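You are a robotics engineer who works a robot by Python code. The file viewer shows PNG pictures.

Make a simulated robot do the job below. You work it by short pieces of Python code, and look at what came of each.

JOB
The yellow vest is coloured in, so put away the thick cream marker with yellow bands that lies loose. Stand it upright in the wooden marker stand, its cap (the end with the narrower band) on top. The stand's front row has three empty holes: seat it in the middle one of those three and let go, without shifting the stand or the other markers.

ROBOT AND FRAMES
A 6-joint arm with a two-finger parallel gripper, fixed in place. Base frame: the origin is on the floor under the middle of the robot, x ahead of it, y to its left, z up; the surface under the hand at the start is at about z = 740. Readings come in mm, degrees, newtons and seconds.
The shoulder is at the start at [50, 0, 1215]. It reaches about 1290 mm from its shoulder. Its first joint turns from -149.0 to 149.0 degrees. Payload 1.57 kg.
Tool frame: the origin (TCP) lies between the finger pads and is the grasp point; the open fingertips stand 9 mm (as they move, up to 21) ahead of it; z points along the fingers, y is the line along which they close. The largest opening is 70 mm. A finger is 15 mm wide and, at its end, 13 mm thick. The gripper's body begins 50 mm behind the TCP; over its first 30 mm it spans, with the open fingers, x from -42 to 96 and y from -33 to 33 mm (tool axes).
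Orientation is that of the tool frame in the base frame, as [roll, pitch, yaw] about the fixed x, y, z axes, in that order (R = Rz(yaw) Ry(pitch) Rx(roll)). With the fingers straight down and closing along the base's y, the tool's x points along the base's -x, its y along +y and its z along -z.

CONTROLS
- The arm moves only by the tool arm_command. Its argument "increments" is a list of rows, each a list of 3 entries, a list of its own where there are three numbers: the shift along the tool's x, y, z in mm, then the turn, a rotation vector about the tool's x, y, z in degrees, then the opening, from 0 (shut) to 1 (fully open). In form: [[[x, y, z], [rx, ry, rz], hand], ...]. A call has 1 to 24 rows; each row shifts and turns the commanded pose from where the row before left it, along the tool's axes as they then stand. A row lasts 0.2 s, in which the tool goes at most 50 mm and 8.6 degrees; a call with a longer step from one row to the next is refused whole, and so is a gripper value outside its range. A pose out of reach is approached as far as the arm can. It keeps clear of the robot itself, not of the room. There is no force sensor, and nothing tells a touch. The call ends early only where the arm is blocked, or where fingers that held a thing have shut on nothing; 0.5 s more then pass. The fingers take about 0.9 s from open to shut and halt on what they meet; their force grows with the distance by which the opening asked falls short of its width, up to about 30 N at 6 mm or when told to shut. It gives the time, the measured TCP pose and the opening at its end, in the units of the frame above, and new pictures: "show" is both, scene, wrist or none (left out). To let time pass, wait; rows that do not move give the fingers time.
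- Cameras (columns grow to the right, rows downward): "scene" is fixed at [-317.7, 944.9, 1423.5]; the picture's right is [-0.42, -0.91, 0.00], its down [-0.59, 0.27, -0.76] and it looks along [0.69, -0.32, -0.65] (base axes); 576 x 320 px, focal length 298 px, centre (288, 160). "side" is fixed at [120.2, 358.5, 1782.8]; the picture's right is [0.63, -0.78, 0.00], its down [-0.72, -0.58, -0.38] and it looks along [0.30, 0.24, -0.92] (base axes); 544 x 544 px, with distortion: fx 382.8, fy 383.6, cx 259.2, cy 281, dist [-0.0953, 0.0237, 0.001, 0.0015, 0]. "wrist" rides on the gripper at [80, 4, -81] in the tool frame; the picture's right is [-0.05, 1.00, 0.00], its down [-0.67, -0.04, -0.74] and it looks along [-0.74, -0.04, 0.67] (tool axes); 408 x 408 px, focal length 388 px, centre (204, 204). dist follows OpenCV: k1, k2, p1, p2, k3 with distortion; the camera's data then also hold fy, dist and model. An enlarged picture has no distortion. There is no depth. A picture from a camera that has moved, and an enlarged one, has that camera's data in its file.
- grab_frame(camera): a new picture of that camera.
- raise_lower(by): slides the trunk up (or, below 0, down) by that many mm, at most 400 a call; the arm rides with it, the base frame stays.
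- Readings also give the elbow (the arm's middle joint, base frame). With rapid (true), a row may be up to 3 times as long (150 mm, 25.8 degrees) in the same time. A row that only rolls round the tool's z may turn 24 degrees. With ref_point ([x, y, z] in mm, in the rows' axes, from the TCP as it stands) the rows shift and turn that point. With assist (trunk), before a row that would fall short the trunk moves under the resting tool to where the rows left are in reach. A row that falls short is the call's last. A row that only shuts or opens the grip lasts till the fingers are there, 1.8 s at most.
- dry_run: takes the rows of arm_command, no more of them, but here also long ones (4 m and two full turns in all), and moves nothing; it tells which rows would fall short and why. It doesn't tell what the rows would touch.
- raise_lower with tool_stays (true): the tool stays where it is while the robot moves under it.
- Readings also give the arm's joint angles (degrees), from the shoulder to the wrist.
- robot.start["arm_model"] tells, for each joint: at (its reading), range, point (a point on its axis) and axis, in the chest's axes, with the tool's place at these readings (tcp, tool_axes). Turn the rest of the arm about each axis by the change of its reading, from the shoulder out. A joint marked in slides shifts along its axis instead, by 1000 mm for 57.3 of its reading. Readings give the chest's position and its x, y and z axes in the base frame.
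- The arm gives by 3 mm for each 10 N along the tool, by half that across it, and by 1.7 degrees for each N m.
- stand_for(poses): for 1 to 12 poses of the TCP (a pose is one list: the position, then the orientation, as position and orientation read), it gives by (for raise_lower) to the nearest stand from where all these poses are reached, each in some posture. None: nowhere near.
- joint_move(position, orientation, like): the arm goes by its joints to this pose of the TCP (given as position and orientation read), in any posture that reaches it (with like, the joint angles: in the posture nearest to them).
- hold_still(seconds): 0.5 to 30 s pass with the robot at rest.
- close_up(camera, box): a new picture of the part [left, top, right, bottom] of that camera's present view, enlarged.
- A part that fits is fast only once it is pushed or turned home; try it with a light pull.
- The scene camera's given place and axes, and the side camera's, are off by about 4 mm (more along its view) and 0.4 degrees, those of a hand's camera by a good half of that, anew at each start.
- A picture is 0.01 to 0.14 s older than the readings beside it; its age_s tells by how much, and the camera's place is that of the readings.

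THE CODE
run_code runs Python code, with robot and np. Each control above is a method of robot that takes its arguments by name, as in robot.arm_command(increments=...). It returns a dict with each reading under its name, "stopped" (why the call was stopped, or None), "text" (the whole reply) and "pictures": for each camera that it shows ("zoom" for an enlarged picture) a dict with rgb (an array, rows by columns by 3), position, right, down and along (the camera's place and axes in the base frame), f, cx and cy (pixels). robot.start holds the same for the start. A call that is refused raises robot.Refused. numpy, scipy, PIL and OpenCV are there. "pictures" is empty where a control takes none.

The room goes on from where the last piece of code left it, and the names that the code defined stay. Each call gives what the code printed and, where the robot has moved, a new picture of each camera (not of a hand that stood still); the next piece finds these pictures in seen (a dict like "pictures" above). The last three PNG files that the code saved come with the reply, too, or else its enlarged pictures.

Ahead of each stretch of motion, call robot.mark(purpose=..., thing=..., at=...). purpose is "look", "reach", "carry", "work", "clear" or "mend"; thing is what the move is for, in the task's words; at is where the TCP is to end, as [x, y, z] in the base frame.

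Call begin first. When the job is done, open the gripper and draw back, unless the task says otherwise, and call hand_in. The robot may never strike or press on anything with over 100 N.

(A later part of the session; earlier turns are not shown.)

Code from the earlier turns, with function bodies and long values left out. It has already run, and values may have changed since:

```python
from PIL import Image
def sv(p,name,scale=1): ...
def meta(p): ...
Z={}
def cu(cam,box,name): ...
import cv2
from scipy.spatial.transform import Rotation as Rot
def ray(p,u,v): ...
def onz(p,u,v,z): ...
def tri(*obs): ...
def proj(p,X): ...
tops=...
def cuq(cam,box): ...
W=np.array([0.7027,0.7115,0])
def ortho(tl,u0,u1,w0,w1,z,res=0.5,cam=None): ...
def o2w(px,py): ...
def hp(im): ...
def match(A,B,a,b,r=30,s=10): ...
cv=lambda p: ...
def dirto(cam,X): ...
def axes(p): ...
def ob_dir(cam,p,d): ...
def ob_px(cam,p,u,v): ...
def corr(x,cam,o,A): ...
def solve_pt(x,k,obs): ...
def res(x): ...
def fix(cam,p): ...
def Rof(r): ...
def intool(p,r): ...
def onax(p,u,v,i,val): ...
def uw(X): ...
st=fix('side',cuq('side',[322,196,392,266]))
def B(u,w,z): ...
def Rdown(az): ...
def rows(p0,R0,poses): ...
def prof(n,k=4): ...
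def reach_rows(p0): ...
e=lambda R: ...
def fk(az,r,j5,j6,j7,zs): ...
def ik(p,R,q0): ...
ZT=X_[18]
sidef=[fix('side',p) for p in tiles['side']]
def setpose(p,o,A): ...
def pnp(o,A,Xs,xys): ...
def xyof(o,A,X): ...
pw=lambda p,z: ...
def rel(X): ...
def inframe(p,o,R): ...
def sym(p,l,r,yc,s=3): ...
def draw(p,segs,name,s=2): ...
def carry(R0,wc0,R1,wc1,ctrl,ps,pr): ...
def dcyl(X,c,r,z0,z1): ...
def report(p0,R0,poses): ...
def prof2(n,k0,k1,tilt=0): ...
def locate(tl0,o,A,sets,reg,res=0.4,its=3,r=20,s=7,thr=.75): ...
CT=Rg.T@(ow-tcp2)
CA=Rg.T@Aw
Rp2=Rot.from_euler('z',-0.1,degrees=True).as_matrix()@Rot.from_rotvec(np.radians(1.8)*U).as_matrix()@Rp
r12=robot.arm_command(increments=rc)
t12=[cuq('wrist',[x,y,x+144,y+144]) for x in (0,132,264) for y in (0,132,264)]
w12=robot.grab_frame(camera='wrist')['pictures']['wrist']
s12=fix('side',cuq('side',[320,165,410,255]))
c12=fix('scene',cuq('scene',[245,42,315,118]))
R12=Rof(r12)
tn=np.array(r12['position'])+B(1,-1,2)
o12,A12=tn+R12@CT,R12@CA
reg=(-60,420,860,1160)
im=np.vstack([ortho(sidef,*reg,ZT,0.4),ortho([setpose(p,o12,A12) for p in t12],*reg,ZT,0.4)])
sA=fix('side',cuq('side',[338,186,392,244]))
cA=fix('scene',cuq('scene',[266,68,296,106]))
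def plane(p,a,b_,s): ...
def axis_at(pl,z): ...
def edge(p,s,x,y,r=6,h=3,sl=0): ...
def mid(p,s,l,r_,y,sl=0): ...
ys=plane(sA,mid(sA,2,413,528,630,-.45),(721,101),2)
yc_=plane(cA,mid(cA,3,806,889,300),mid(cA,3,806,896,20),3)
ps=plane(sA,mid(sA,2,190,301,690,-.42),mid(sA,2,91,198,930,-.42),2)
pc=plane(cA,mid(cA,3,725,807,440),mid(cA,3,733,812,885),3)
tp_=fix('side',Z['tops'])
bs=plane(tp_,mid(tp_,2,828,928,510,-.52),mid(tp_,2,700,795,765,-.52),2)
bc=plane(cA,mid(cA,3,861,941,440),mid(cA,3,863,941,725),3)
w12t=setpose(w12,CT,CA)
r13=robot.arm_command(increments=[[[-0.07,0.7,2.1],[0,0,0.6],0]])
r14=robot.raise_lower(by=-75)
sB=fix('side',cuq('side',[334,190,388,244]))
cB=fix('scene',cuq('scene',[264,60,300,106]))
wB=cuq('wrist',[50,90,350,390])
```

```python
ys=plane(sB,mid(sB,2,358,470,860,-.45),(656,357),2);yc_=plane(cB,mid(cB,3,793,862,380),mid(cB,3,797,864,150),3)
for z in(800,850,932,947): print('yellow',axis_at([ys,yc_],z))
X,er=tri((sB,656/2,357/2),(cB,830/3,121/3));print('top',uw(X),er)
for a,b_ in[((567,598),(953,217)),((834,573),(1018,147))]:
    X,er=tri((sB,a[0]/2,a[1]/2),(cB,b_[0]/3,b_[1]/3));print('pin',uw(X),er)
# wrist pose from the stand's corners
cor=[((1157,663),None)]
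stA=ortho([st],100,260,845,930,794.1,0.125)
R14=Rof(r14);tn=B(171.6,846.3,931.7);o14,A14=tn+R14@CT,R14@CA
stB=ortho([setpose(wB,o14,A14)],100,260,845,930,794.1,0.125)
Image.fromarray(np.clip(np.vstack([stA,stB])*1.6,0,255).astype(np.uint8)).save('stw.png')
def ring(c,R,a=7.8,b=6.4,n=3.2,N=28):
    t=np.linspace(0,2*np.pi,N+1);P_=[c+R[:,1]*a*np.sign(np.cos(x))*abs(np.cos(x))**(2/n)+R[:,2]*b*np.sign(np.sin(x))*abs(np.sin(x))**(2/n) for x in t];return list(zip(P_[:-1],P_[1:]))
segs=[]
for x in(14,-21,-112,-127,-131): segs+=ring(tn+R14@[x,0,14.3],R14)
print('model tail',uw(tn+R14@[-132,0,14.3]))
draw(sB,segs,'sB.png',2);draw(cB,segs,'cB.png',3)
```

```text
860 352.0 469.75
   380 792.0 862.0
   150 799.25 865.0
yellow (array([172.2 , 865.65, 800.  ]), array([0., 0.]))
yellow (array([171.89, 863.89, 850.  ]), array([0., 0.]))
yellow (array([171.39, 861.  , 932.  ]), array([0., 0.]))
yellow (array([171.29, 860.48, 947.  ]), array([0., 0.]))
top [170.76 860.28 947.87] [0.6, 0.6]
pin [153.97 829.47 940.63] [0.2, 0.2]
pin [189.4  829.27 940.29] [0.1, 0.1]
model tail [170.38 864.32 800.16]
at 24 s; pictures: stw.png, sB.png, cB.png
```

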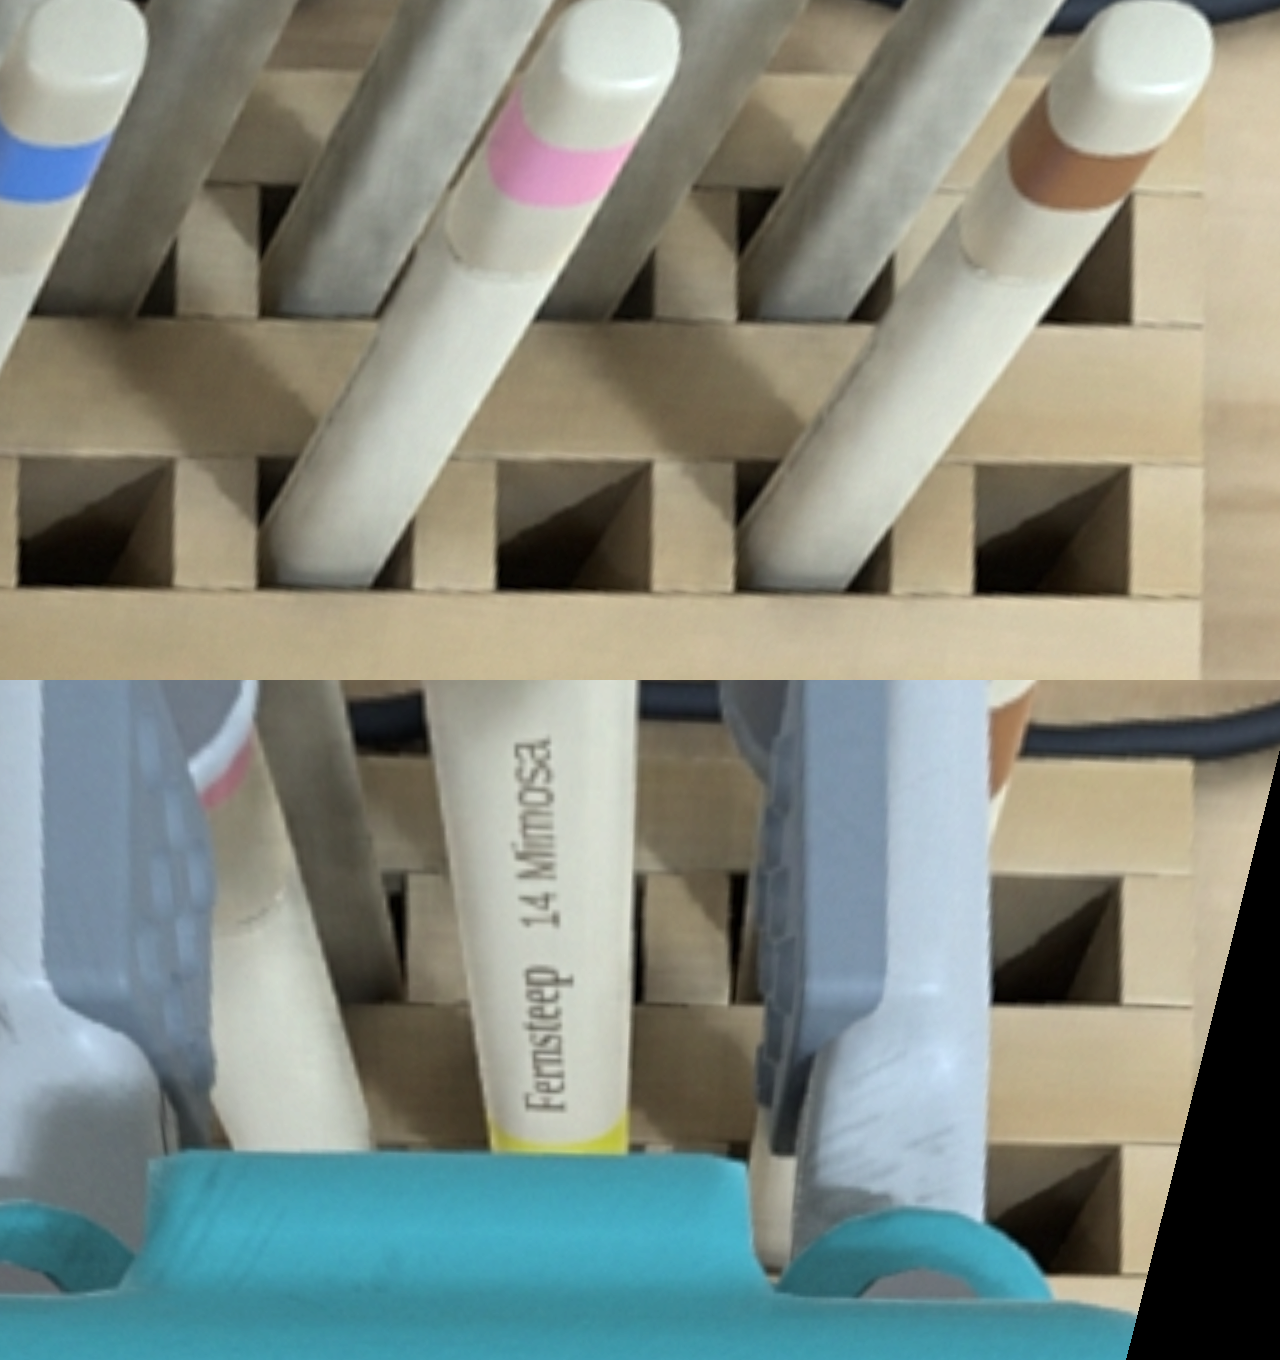

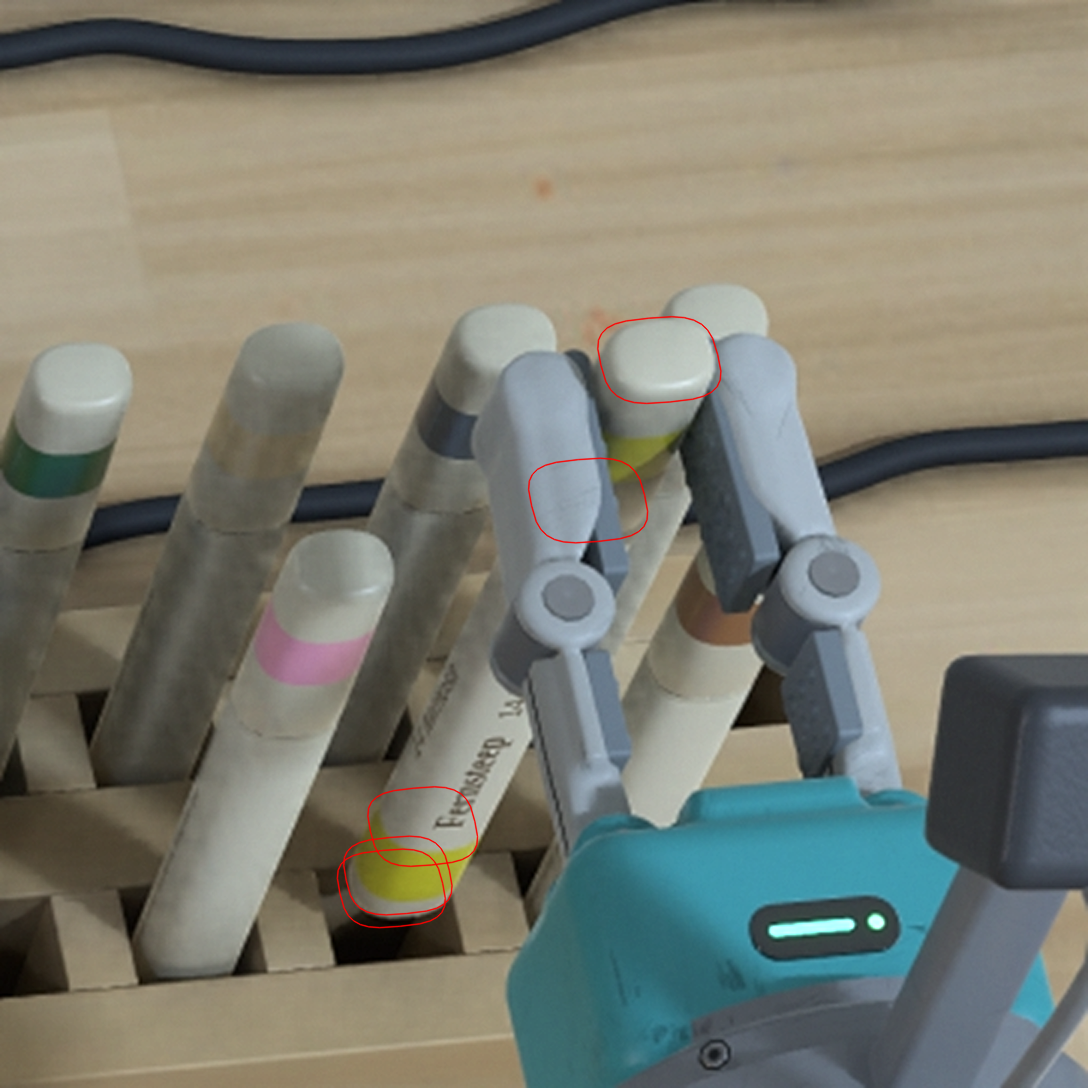

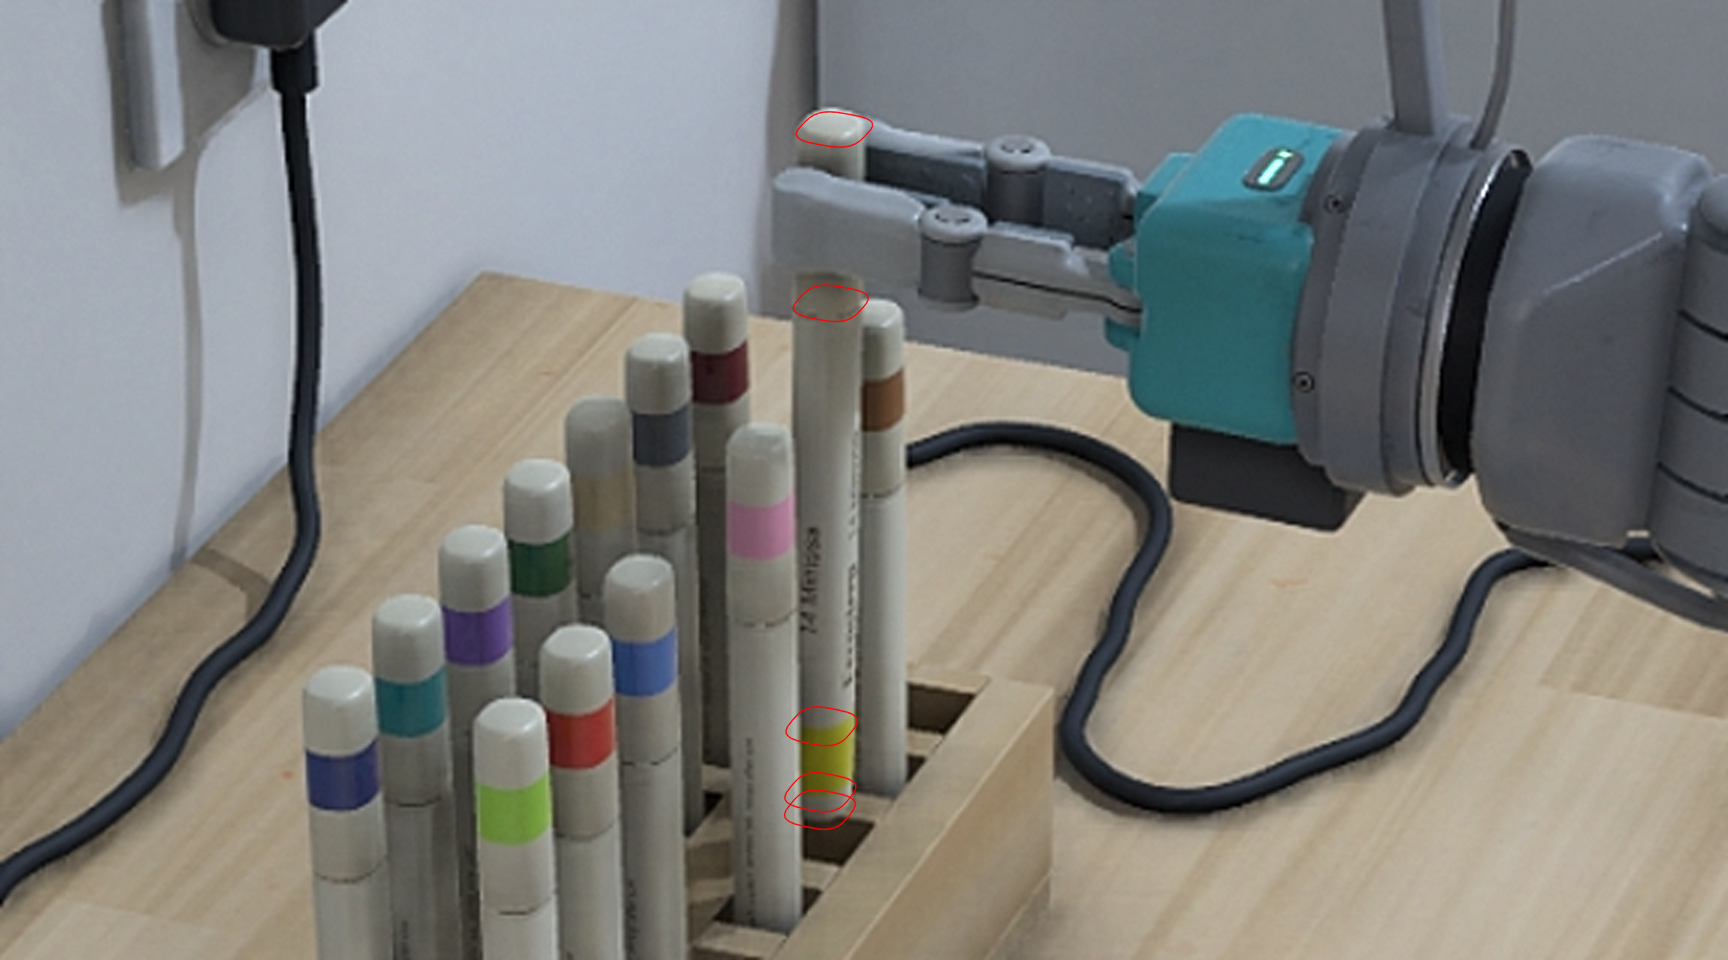

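```python
r15=robot.raise_lower(by=-50.3);print(r15['text']);print(uw(np.array(r15['position'])),np.degrees(Rot.from_matrix(Rp2.T@Rof(r15)).as_rotvec()))
sC=fix('side',cuq('side',[334,190,388,244]));draw(sC,[],'sC.png',2)
cC=fix('scene',cuq('scene',[264,60,300,106]));draw(cC,[],'cC.png',3)
wC=cuq('wrist',[50,70,350,370]);draw(wC,[],'wC.png',3)
```

```text
time: 25.0
position: [716.6, 484.7, 880.4]
orientation: [-19.0, -88.3, -116.0]
opening: 14.5
joint angles: [-33.3, 0.0, 5.1, 4.2, 98.0, -11.8, 82.7]
elbow: [502.5, 297.0, 875.9]
trunk travel left (down, up): [-370.0, 600.0]
chest position: [0.3, -1.4, 875.5]
chest axes: [[1.0, 0.0, -0.0001], [0.0, 1.0, -0.0001], [0.0001, 0.0001, 1.0]]
[169.26 848.42 880.4 ] [-0.27 -0.19  0.55]
at 25 s; pictures: scene, wrist, side, sC.png, cC.png, wC.png
```

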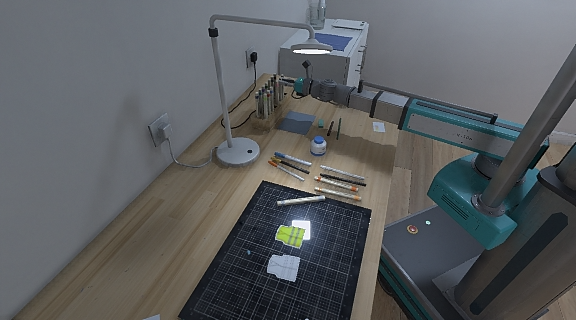

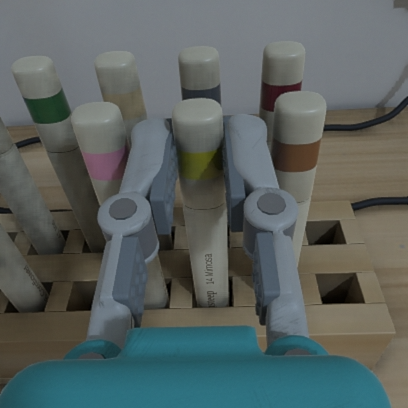

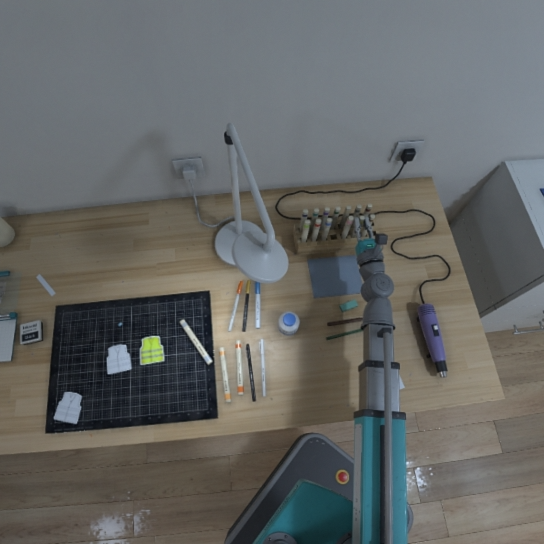

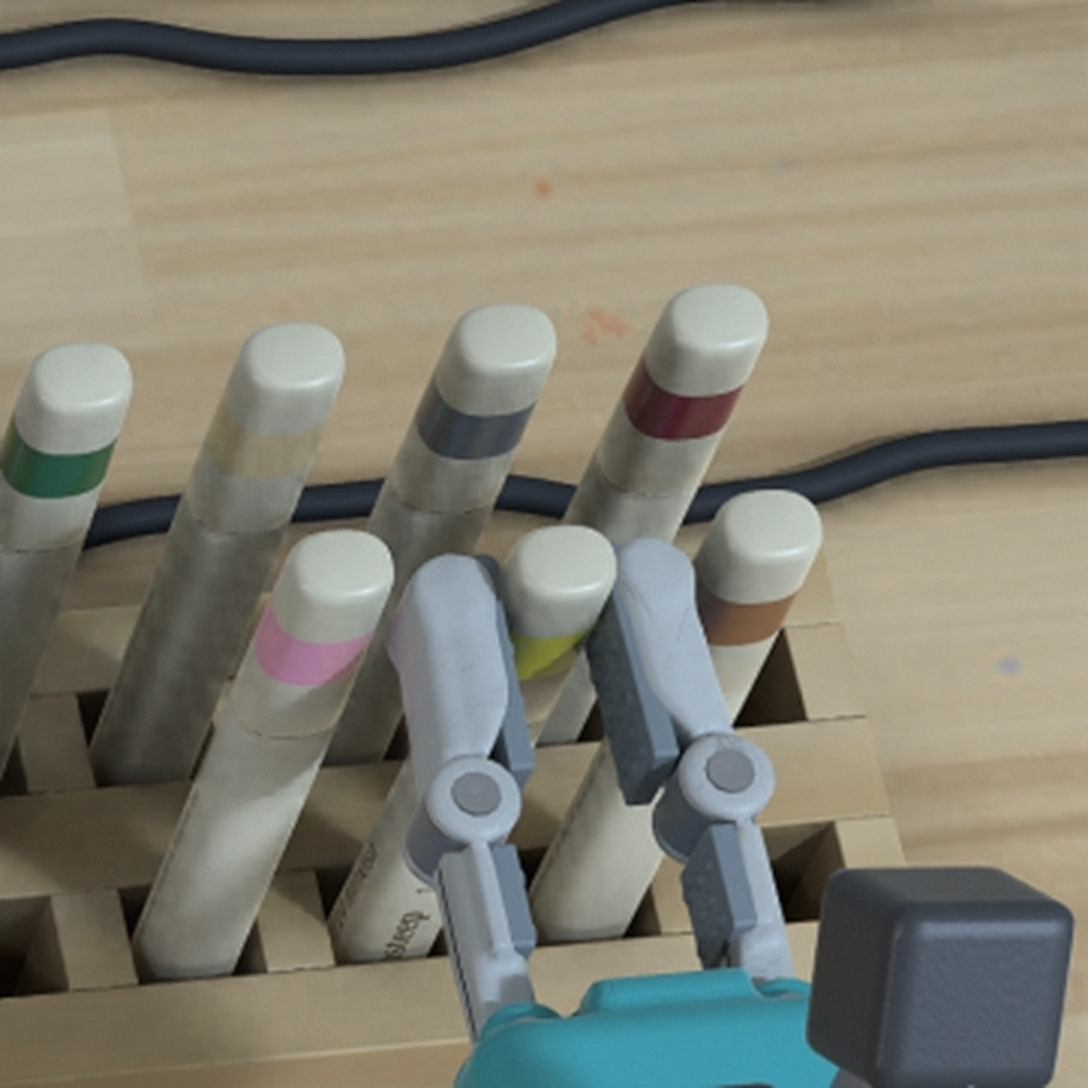

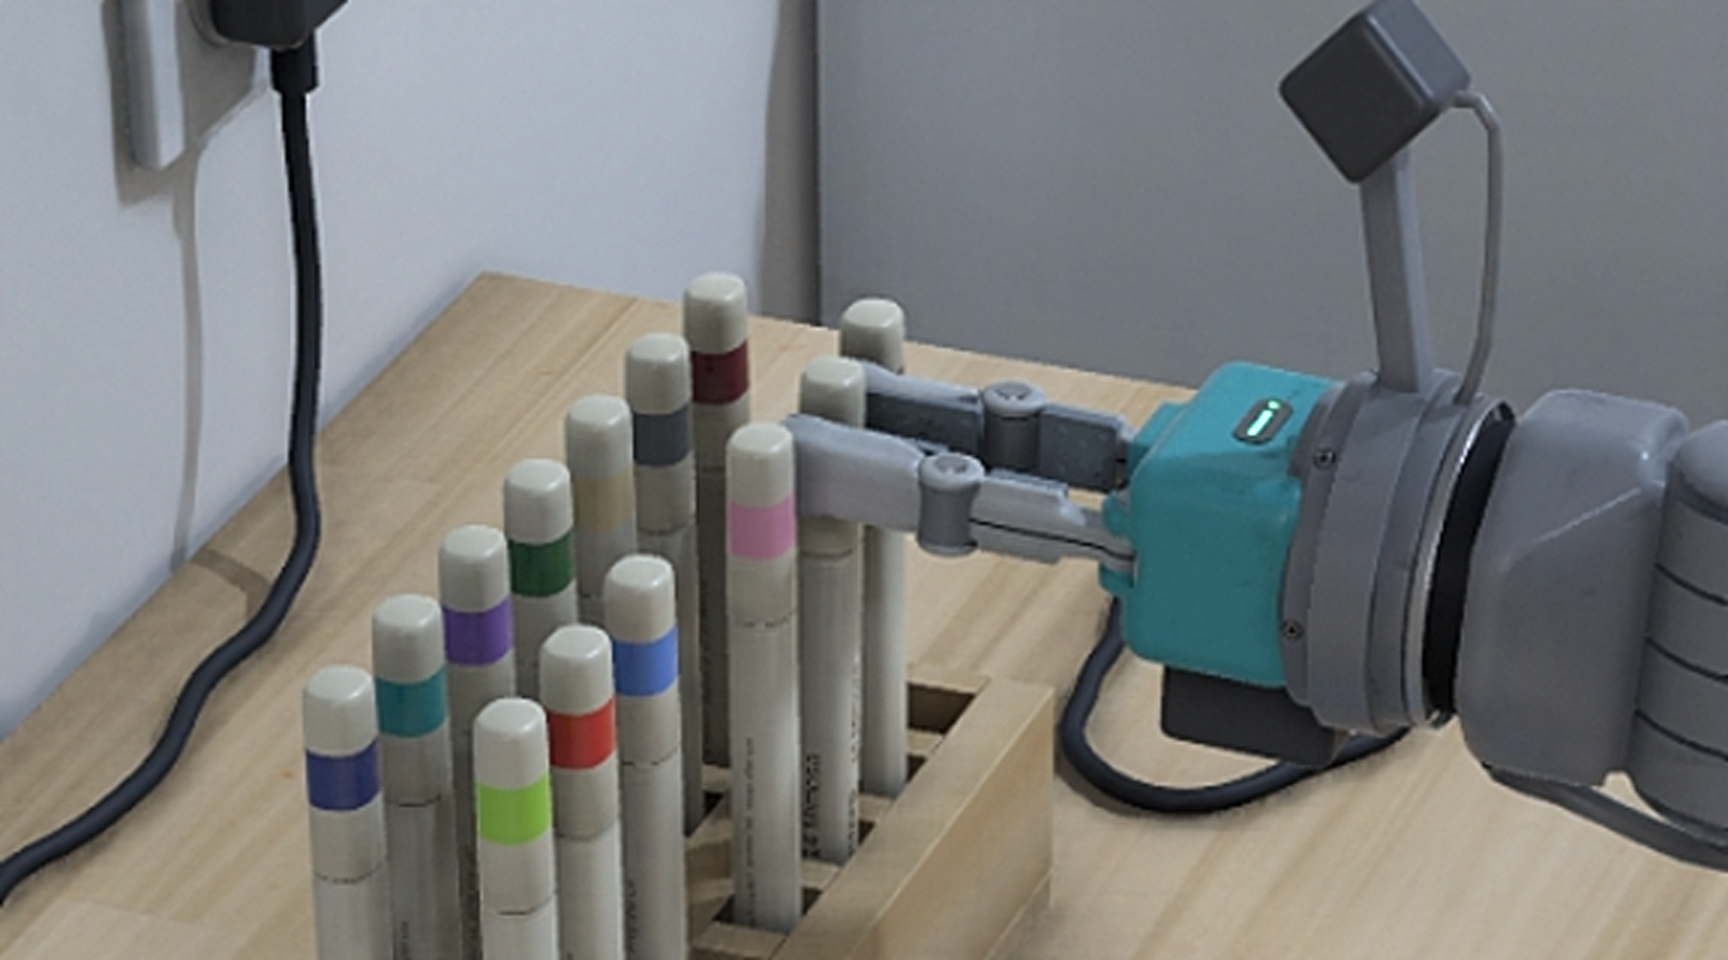

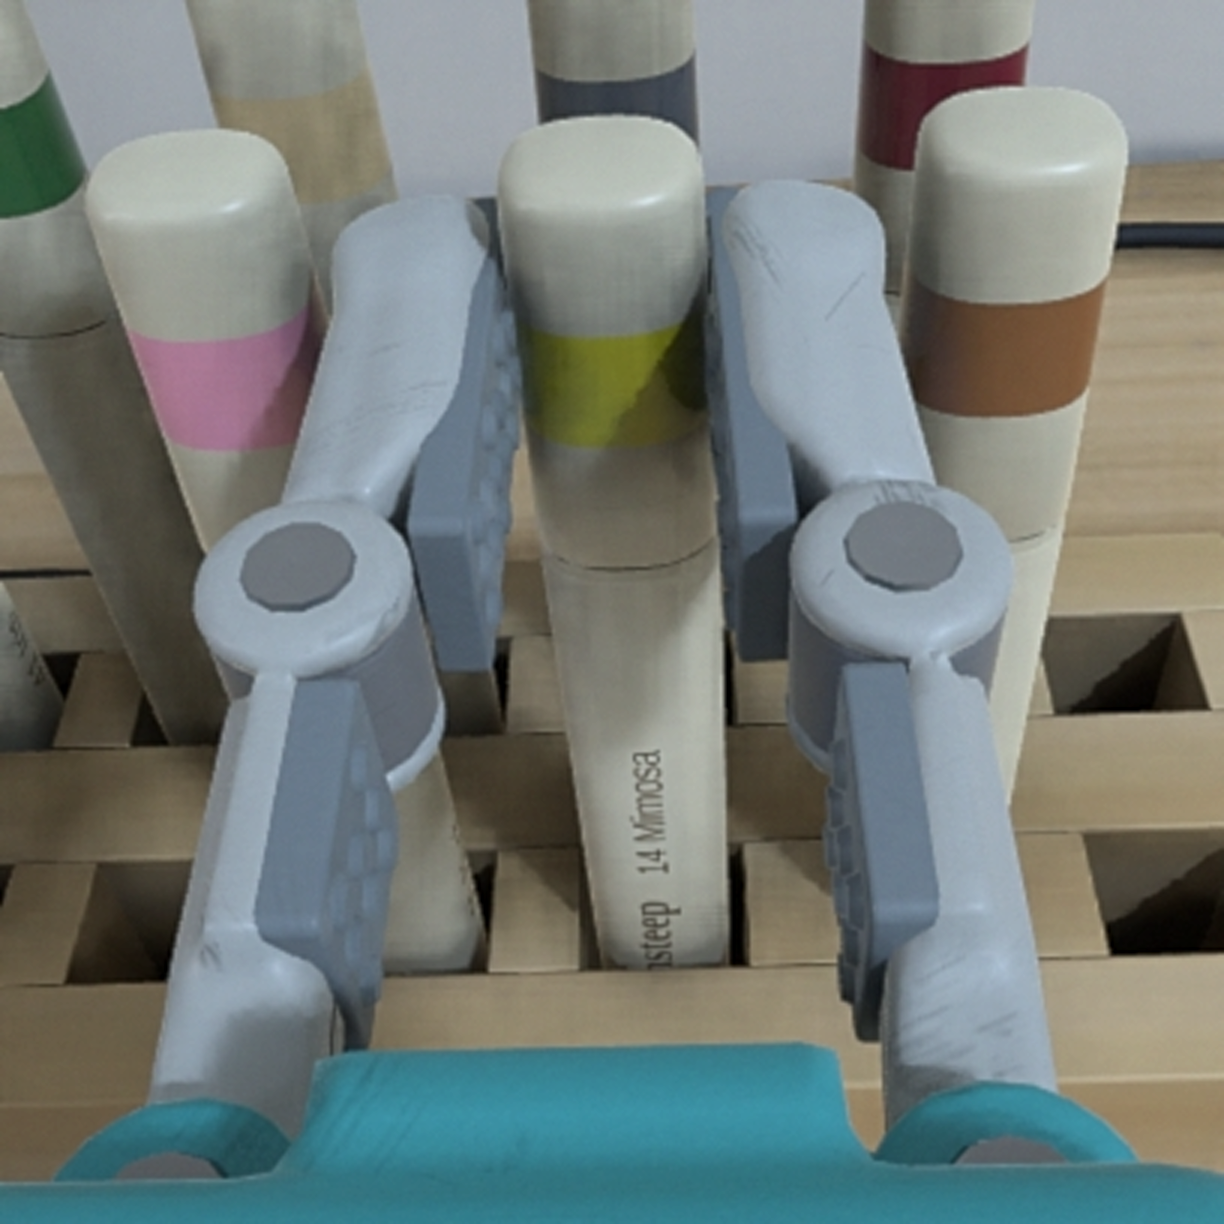

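```python
for n,a,b_ in[('pink',(341,564),(761,435)),('yellow',(563,560),(833,370)),('brown',(770,524),(873,310))]:
    X,er=tri((sC,a[0]/2,a[1]/2),(cC,b_[0]/3,b_[1]/3));print(n,uw(X),er)
R15=Rof(r15)@Rot.from_euler('z',-0.5,degrees=True).as_matrix();tn=B(171.6,846.4,882.0);wCm=setpose(wC,tn+R15@CT,R15@CA)
for n,a,b_,c_ in[('pink',(341,564),(761,435),(188,172)),('yellow',(563,560),(833,370),(601,161)),('brown',(770,524),(873,310),(1025,128))]:
    X,er=tri((sC,a[0]/2,a[1]/2),(cC,b_[0]/3,b_[1]/3),(wCm,c_[0]/3,c_[1]/3));print(n,uw(X),er)
for n,a,c_ in[('pink',(308,686),(245,450)),('brown',(735,646),(990,416))]:
    X,er=tri((sC,a[0]/2,a[1]/2),(wCm,c_[0]/3,c_[1]/3));print(n,uw(X),er)
print('yellow band low',uw(tn+R15@onax(setpose(wC,CT,CA),620/3,446/3,2,14.3-6.3)))
```

```text
pink [141.25 864.02 896.63] [0.2, 0.2]
yellow [171.28 860.69 897.43] [0.2, 0.2]
brown [201.02 863.53 896.72] [0.3, 0.3]
pink [141.96 864.42 895.85] [0.4, 0.5, 0.3]
yellow [171.7  860.9  897.06] [0.3, 0.3, 0.2]
brown [201.2  863.6  896.44] [0.2, 0.4, 0.2]
pink [141.36 859.71 872.27] [0.5, 0.5]
brown [200.03 856.49 876.03] [0.2, 0.2]
yellow band low [171.92 854.58 876.24]
at 25 s; pictures: none, as the robot has not moved
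```

```python
r16=robot.raise_lower(by=-1.1);print(r16['text'])
pe=np.array(r16['position'])-W*110
robot.mark(purpose='clear',thing='thick cream marker with yellow bands',at=[float(v) for v in pe])
r17=robot.arm_command(increments=[[[0,0,0],[0,0,0],0.255]]);print(r17['text'])
sD=fix('side',cuq('side',[334,190,388,244]));draw(sD,[],'sD.png',2)
cD=fix('scene',cuq('scene',[264,60,300,106]));draw(cD,[],'cD.png',3)
wD=cuq('wrist',[50,70,350,370]);draw(wD,[],'wD.png',3)
```

```text
time: 25.6
position: [718.0, 483.7, 880.5]
orientation: [-19.6, -88.5, -115.5]
opening: 14.5
joint angles: [-33.3, 0.0, 5.1, 4.2, 96.9, -11.8, 83.7]
elbow: [502.5, 297.0, 875.9]
trunk travel left (down, up): [-369.0, 601.0]
chest position: [0.3, -1.4, 875.6]
chest axes: [[1.0, 0.0, -0.0001], [0.0, 1.0, -0.0001], [0.0001, 0.0001, 1.0]]
time: 26.1
position: [718.0, 483.8, 880.1]
orientation: [-19.7, -88.0, -115.1]
opening: 17.6
joint angles: [-33.3, 0.0, 5.1, 4.2, 99.1, -11.9, 81.8]
elbow: [503.4, 297.9, 873.0]
joints allow a turn about the tool's z of: [90.0, -250.0]
trunk travel left (down, up): [-369.0, 601.0]
chest position: [-0.6, -0.2, 873.9]
chest axes: [[1.0, 0.0, -0.0001], [0.0, 1.0, -0.0001], [0.0001, 0.0001, 1.0]]
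at 26 s; pictures: scene, wrist, side, sD.png, cD.png, wD.png
```

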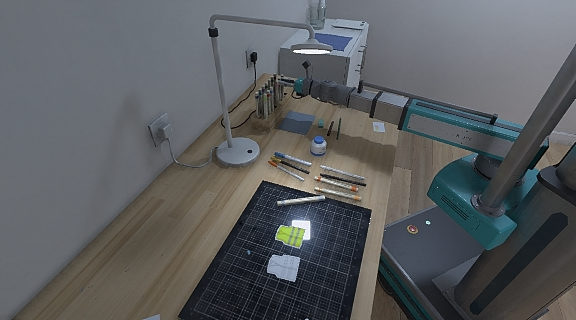

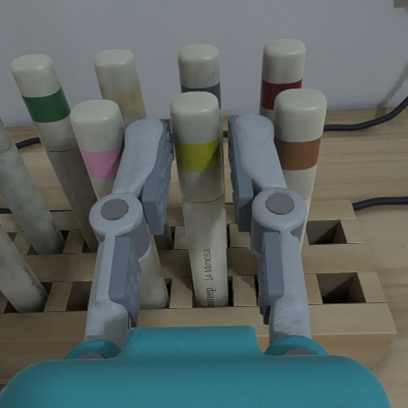

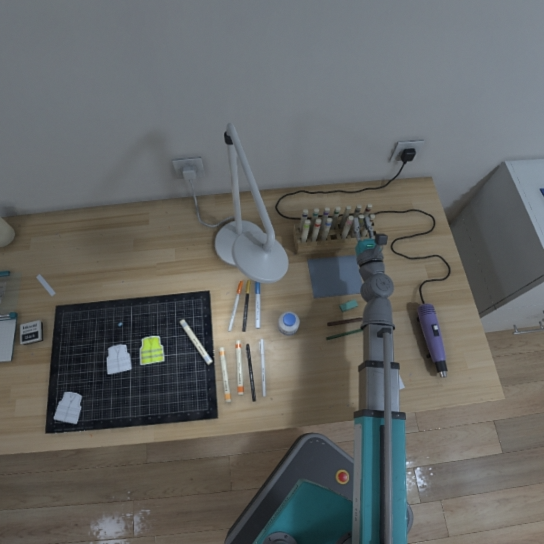

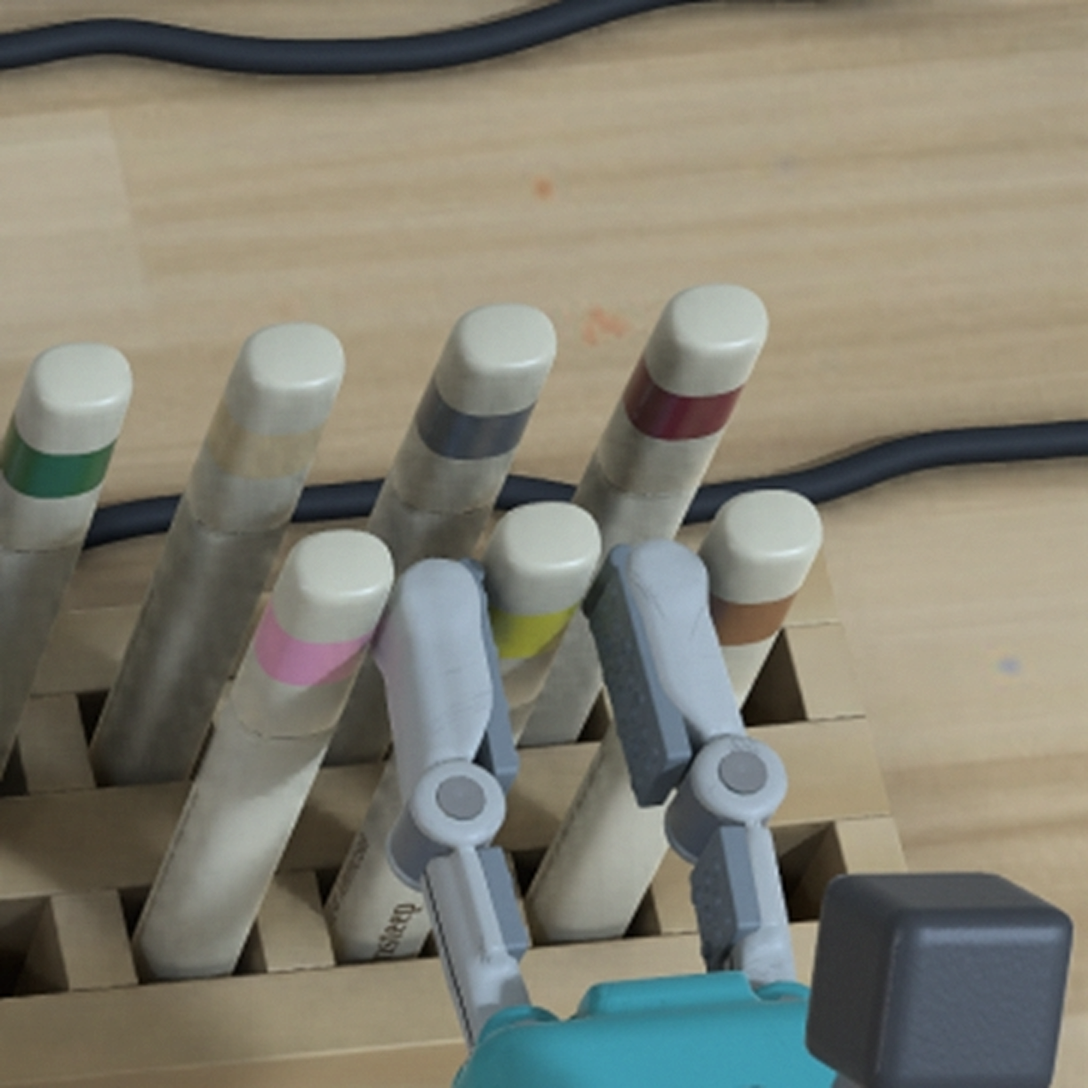

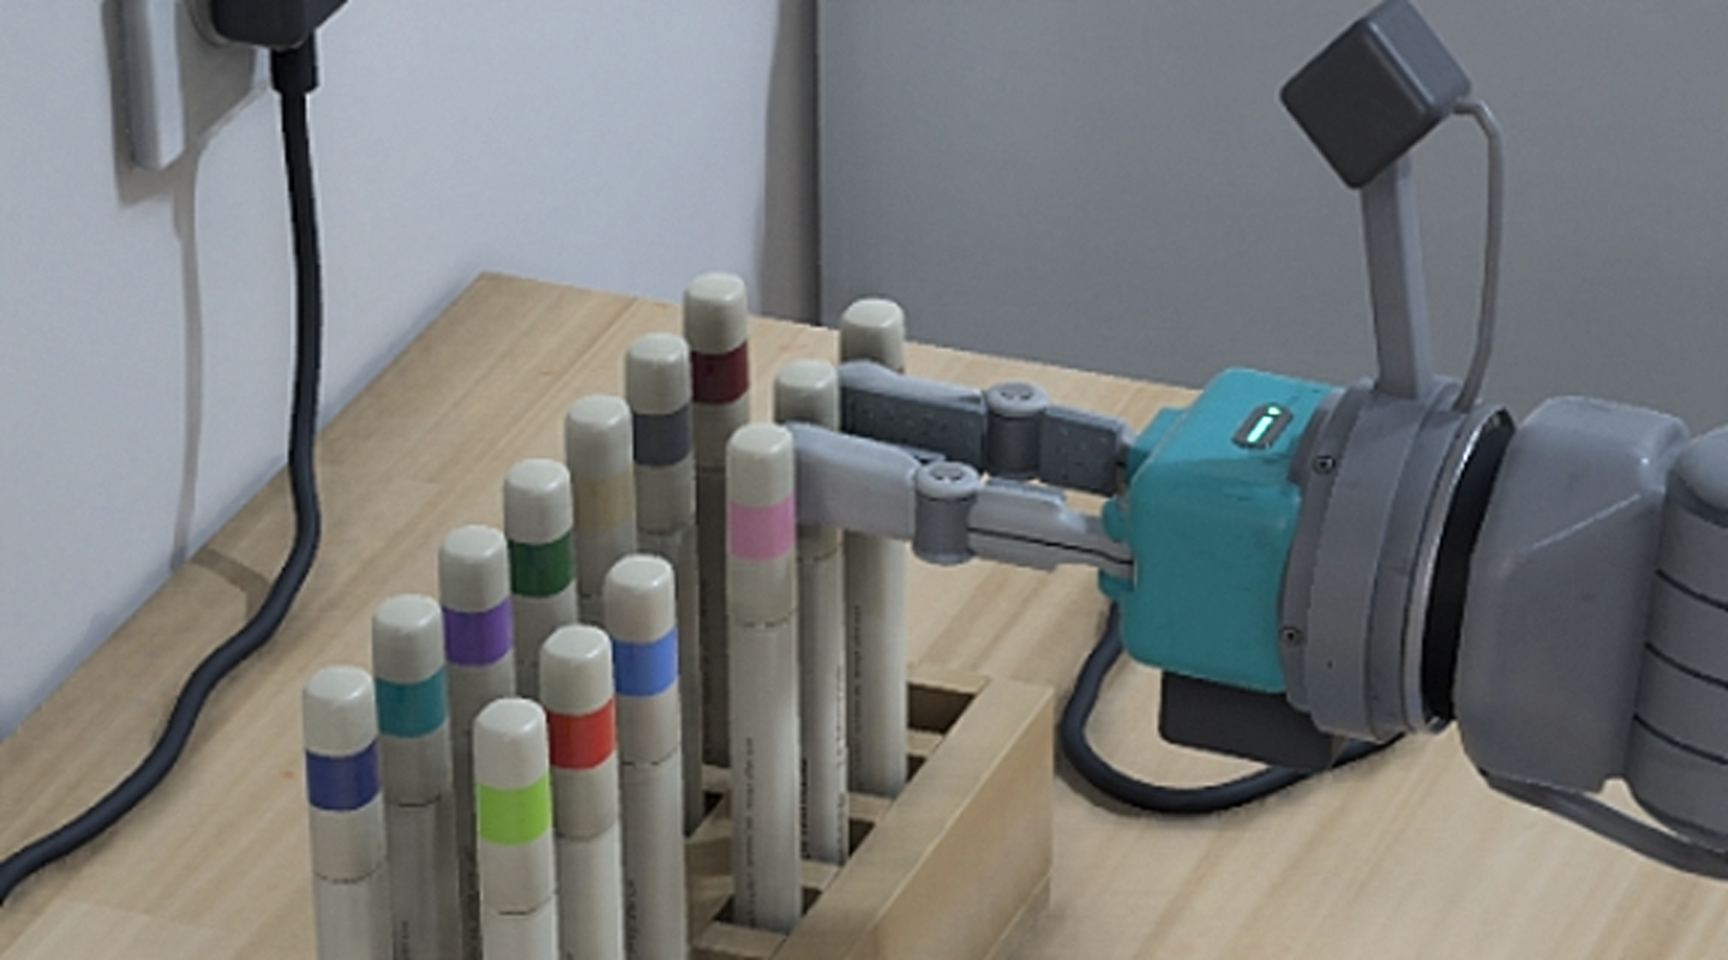

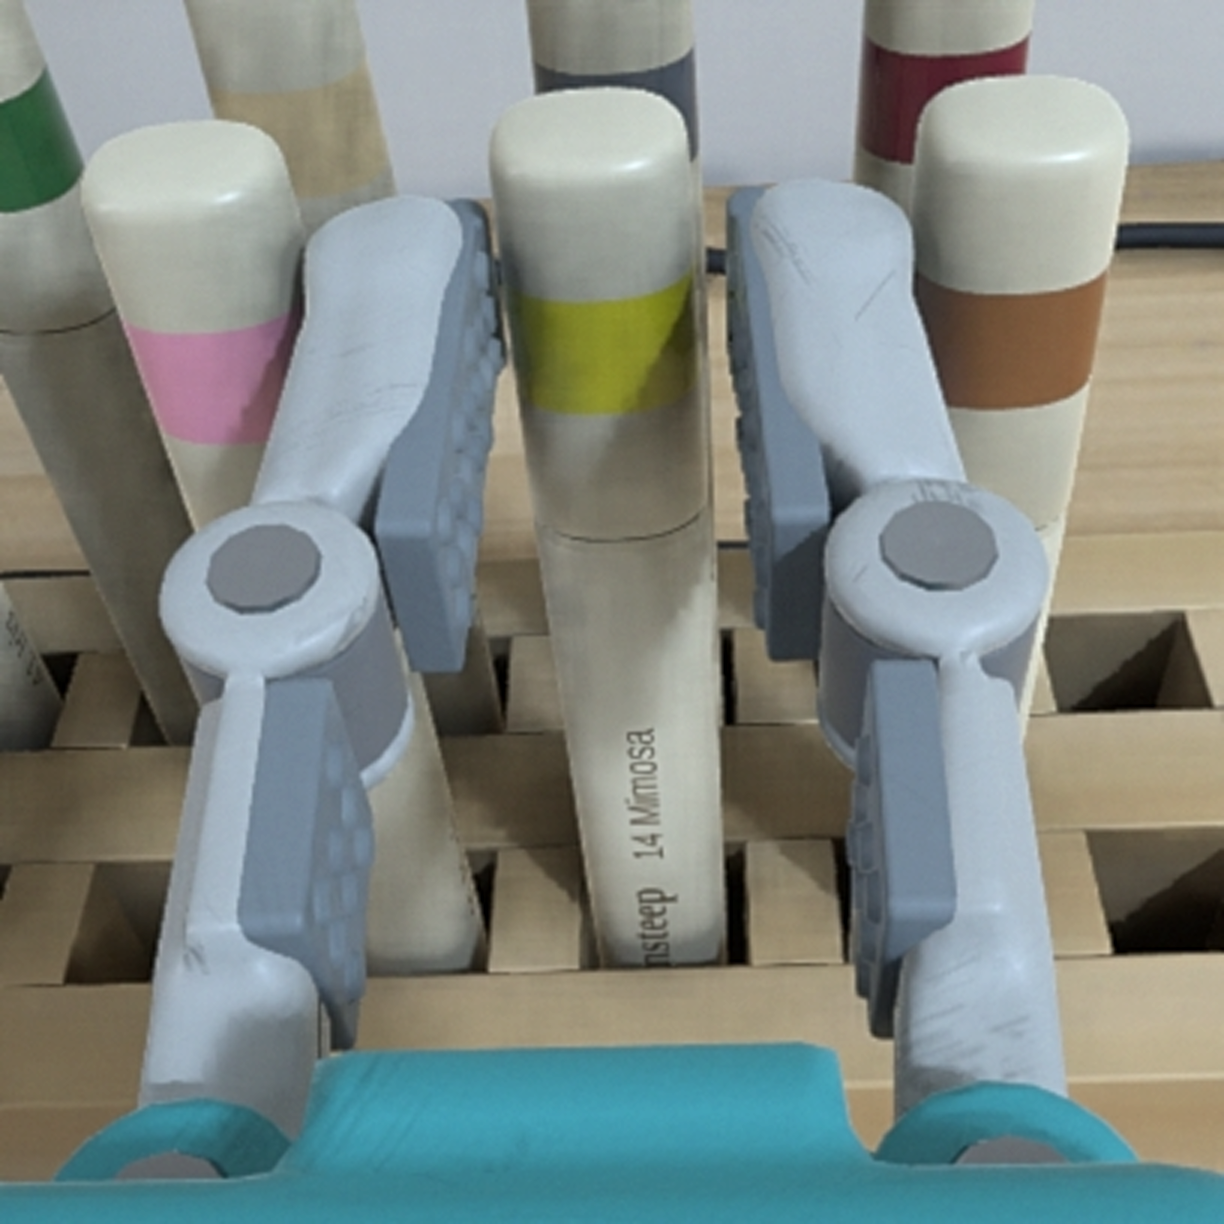

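```python
ds=[2,4,7,12,20,25,22,13,5];gs_=[.255]*5+[1]*4
rb=[[[0.0314*d,0,-0.9995*d],[0,0,0],g] for d,g in zip(ds,gs_)]
d=robot.dry_run(increments=rb)['text'];print(d)
if d.startswith('every'):
    r18=robot.arm_command(increments=rb);print(r18['text'])
    bE=cuq('side',[285,185,395,275]);cE=cuq('scene',[240,65,310,130])
    Image.fromarray(np.hstack([Z['b']['rgb'],bE['rgb']]).astype(np.uint8)).save('cmp1.png')
    cF=fix('scene',cuq('scene',[266,68,296,106]));draw(cF,[],'cF.png',3)
    sF=fix('side',cuq('side',[334,190,388,244]));draw(sF,[],'sF.png',2)
    Ha,Hb=hp(np.asarray(Z['b']['rgb'])),hp(np.asarray(bE['rgb']))
    for k,p in [(k,v[0]) for k,v in tops.items()]+[('hole4',(238,309)),('hole8',(432,291)),('left',(60,320))]:
        A_,B_,mx=match(Ha,Hb,np.array(p),np.array(p),r=16,s=6);print(k,None if B_ is None else ((B_-A_)*0.57).round(2),round(mx,2))
```

```text
every row is in reach
time: 28.2
position: [640.7, 406.7, 878.9]
orientation: [-22.2, -88.1, -112.7]
opening: 69.9
joint angles: [-30.9, 0.0, 2.0, 1.1, 97.1, -14.3, 83.8]
elbow: [427.4, 222.0, 870.8]
joints allow a turn about the tool's z of: [90.0, -250.0]
trunk travel left (down, up): [-369.0, 601.0]
chest position: [-0.7, -0.3, 873.9]
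chest axes: [[1.0, 0.0, 0.0], [0.0, 1.0, 0.0], [0.0, 0.0, 1.0]]
navy [0.01 0.04] 1.0
teal [-0.03  0.06] 1.0
purple [-0.02  0.02] 1.0
dgreen [-0.01 -0.03] 1.0
cream [-0.  -0.1] 0.99
grey [ 0.01 -0.03] 0.98
wine [0.04 0.05] 0.99
lime [0.01 0.04] 0.99
red [0.02 0.03] 0.99
blue [-0.02  0.01] 1.0
pink [-0.14 -0.1 ] 0.97
brown [0. 0.] 1.0
hole4 [-0.01  0.02] 1.0
hole8 [-0.01  0.01] 1.0
left [ 0.04 -0.32] 0.93
at 28 s; pictures: scene, wrist, side, cmp1.png, cF.png, sF.png
```

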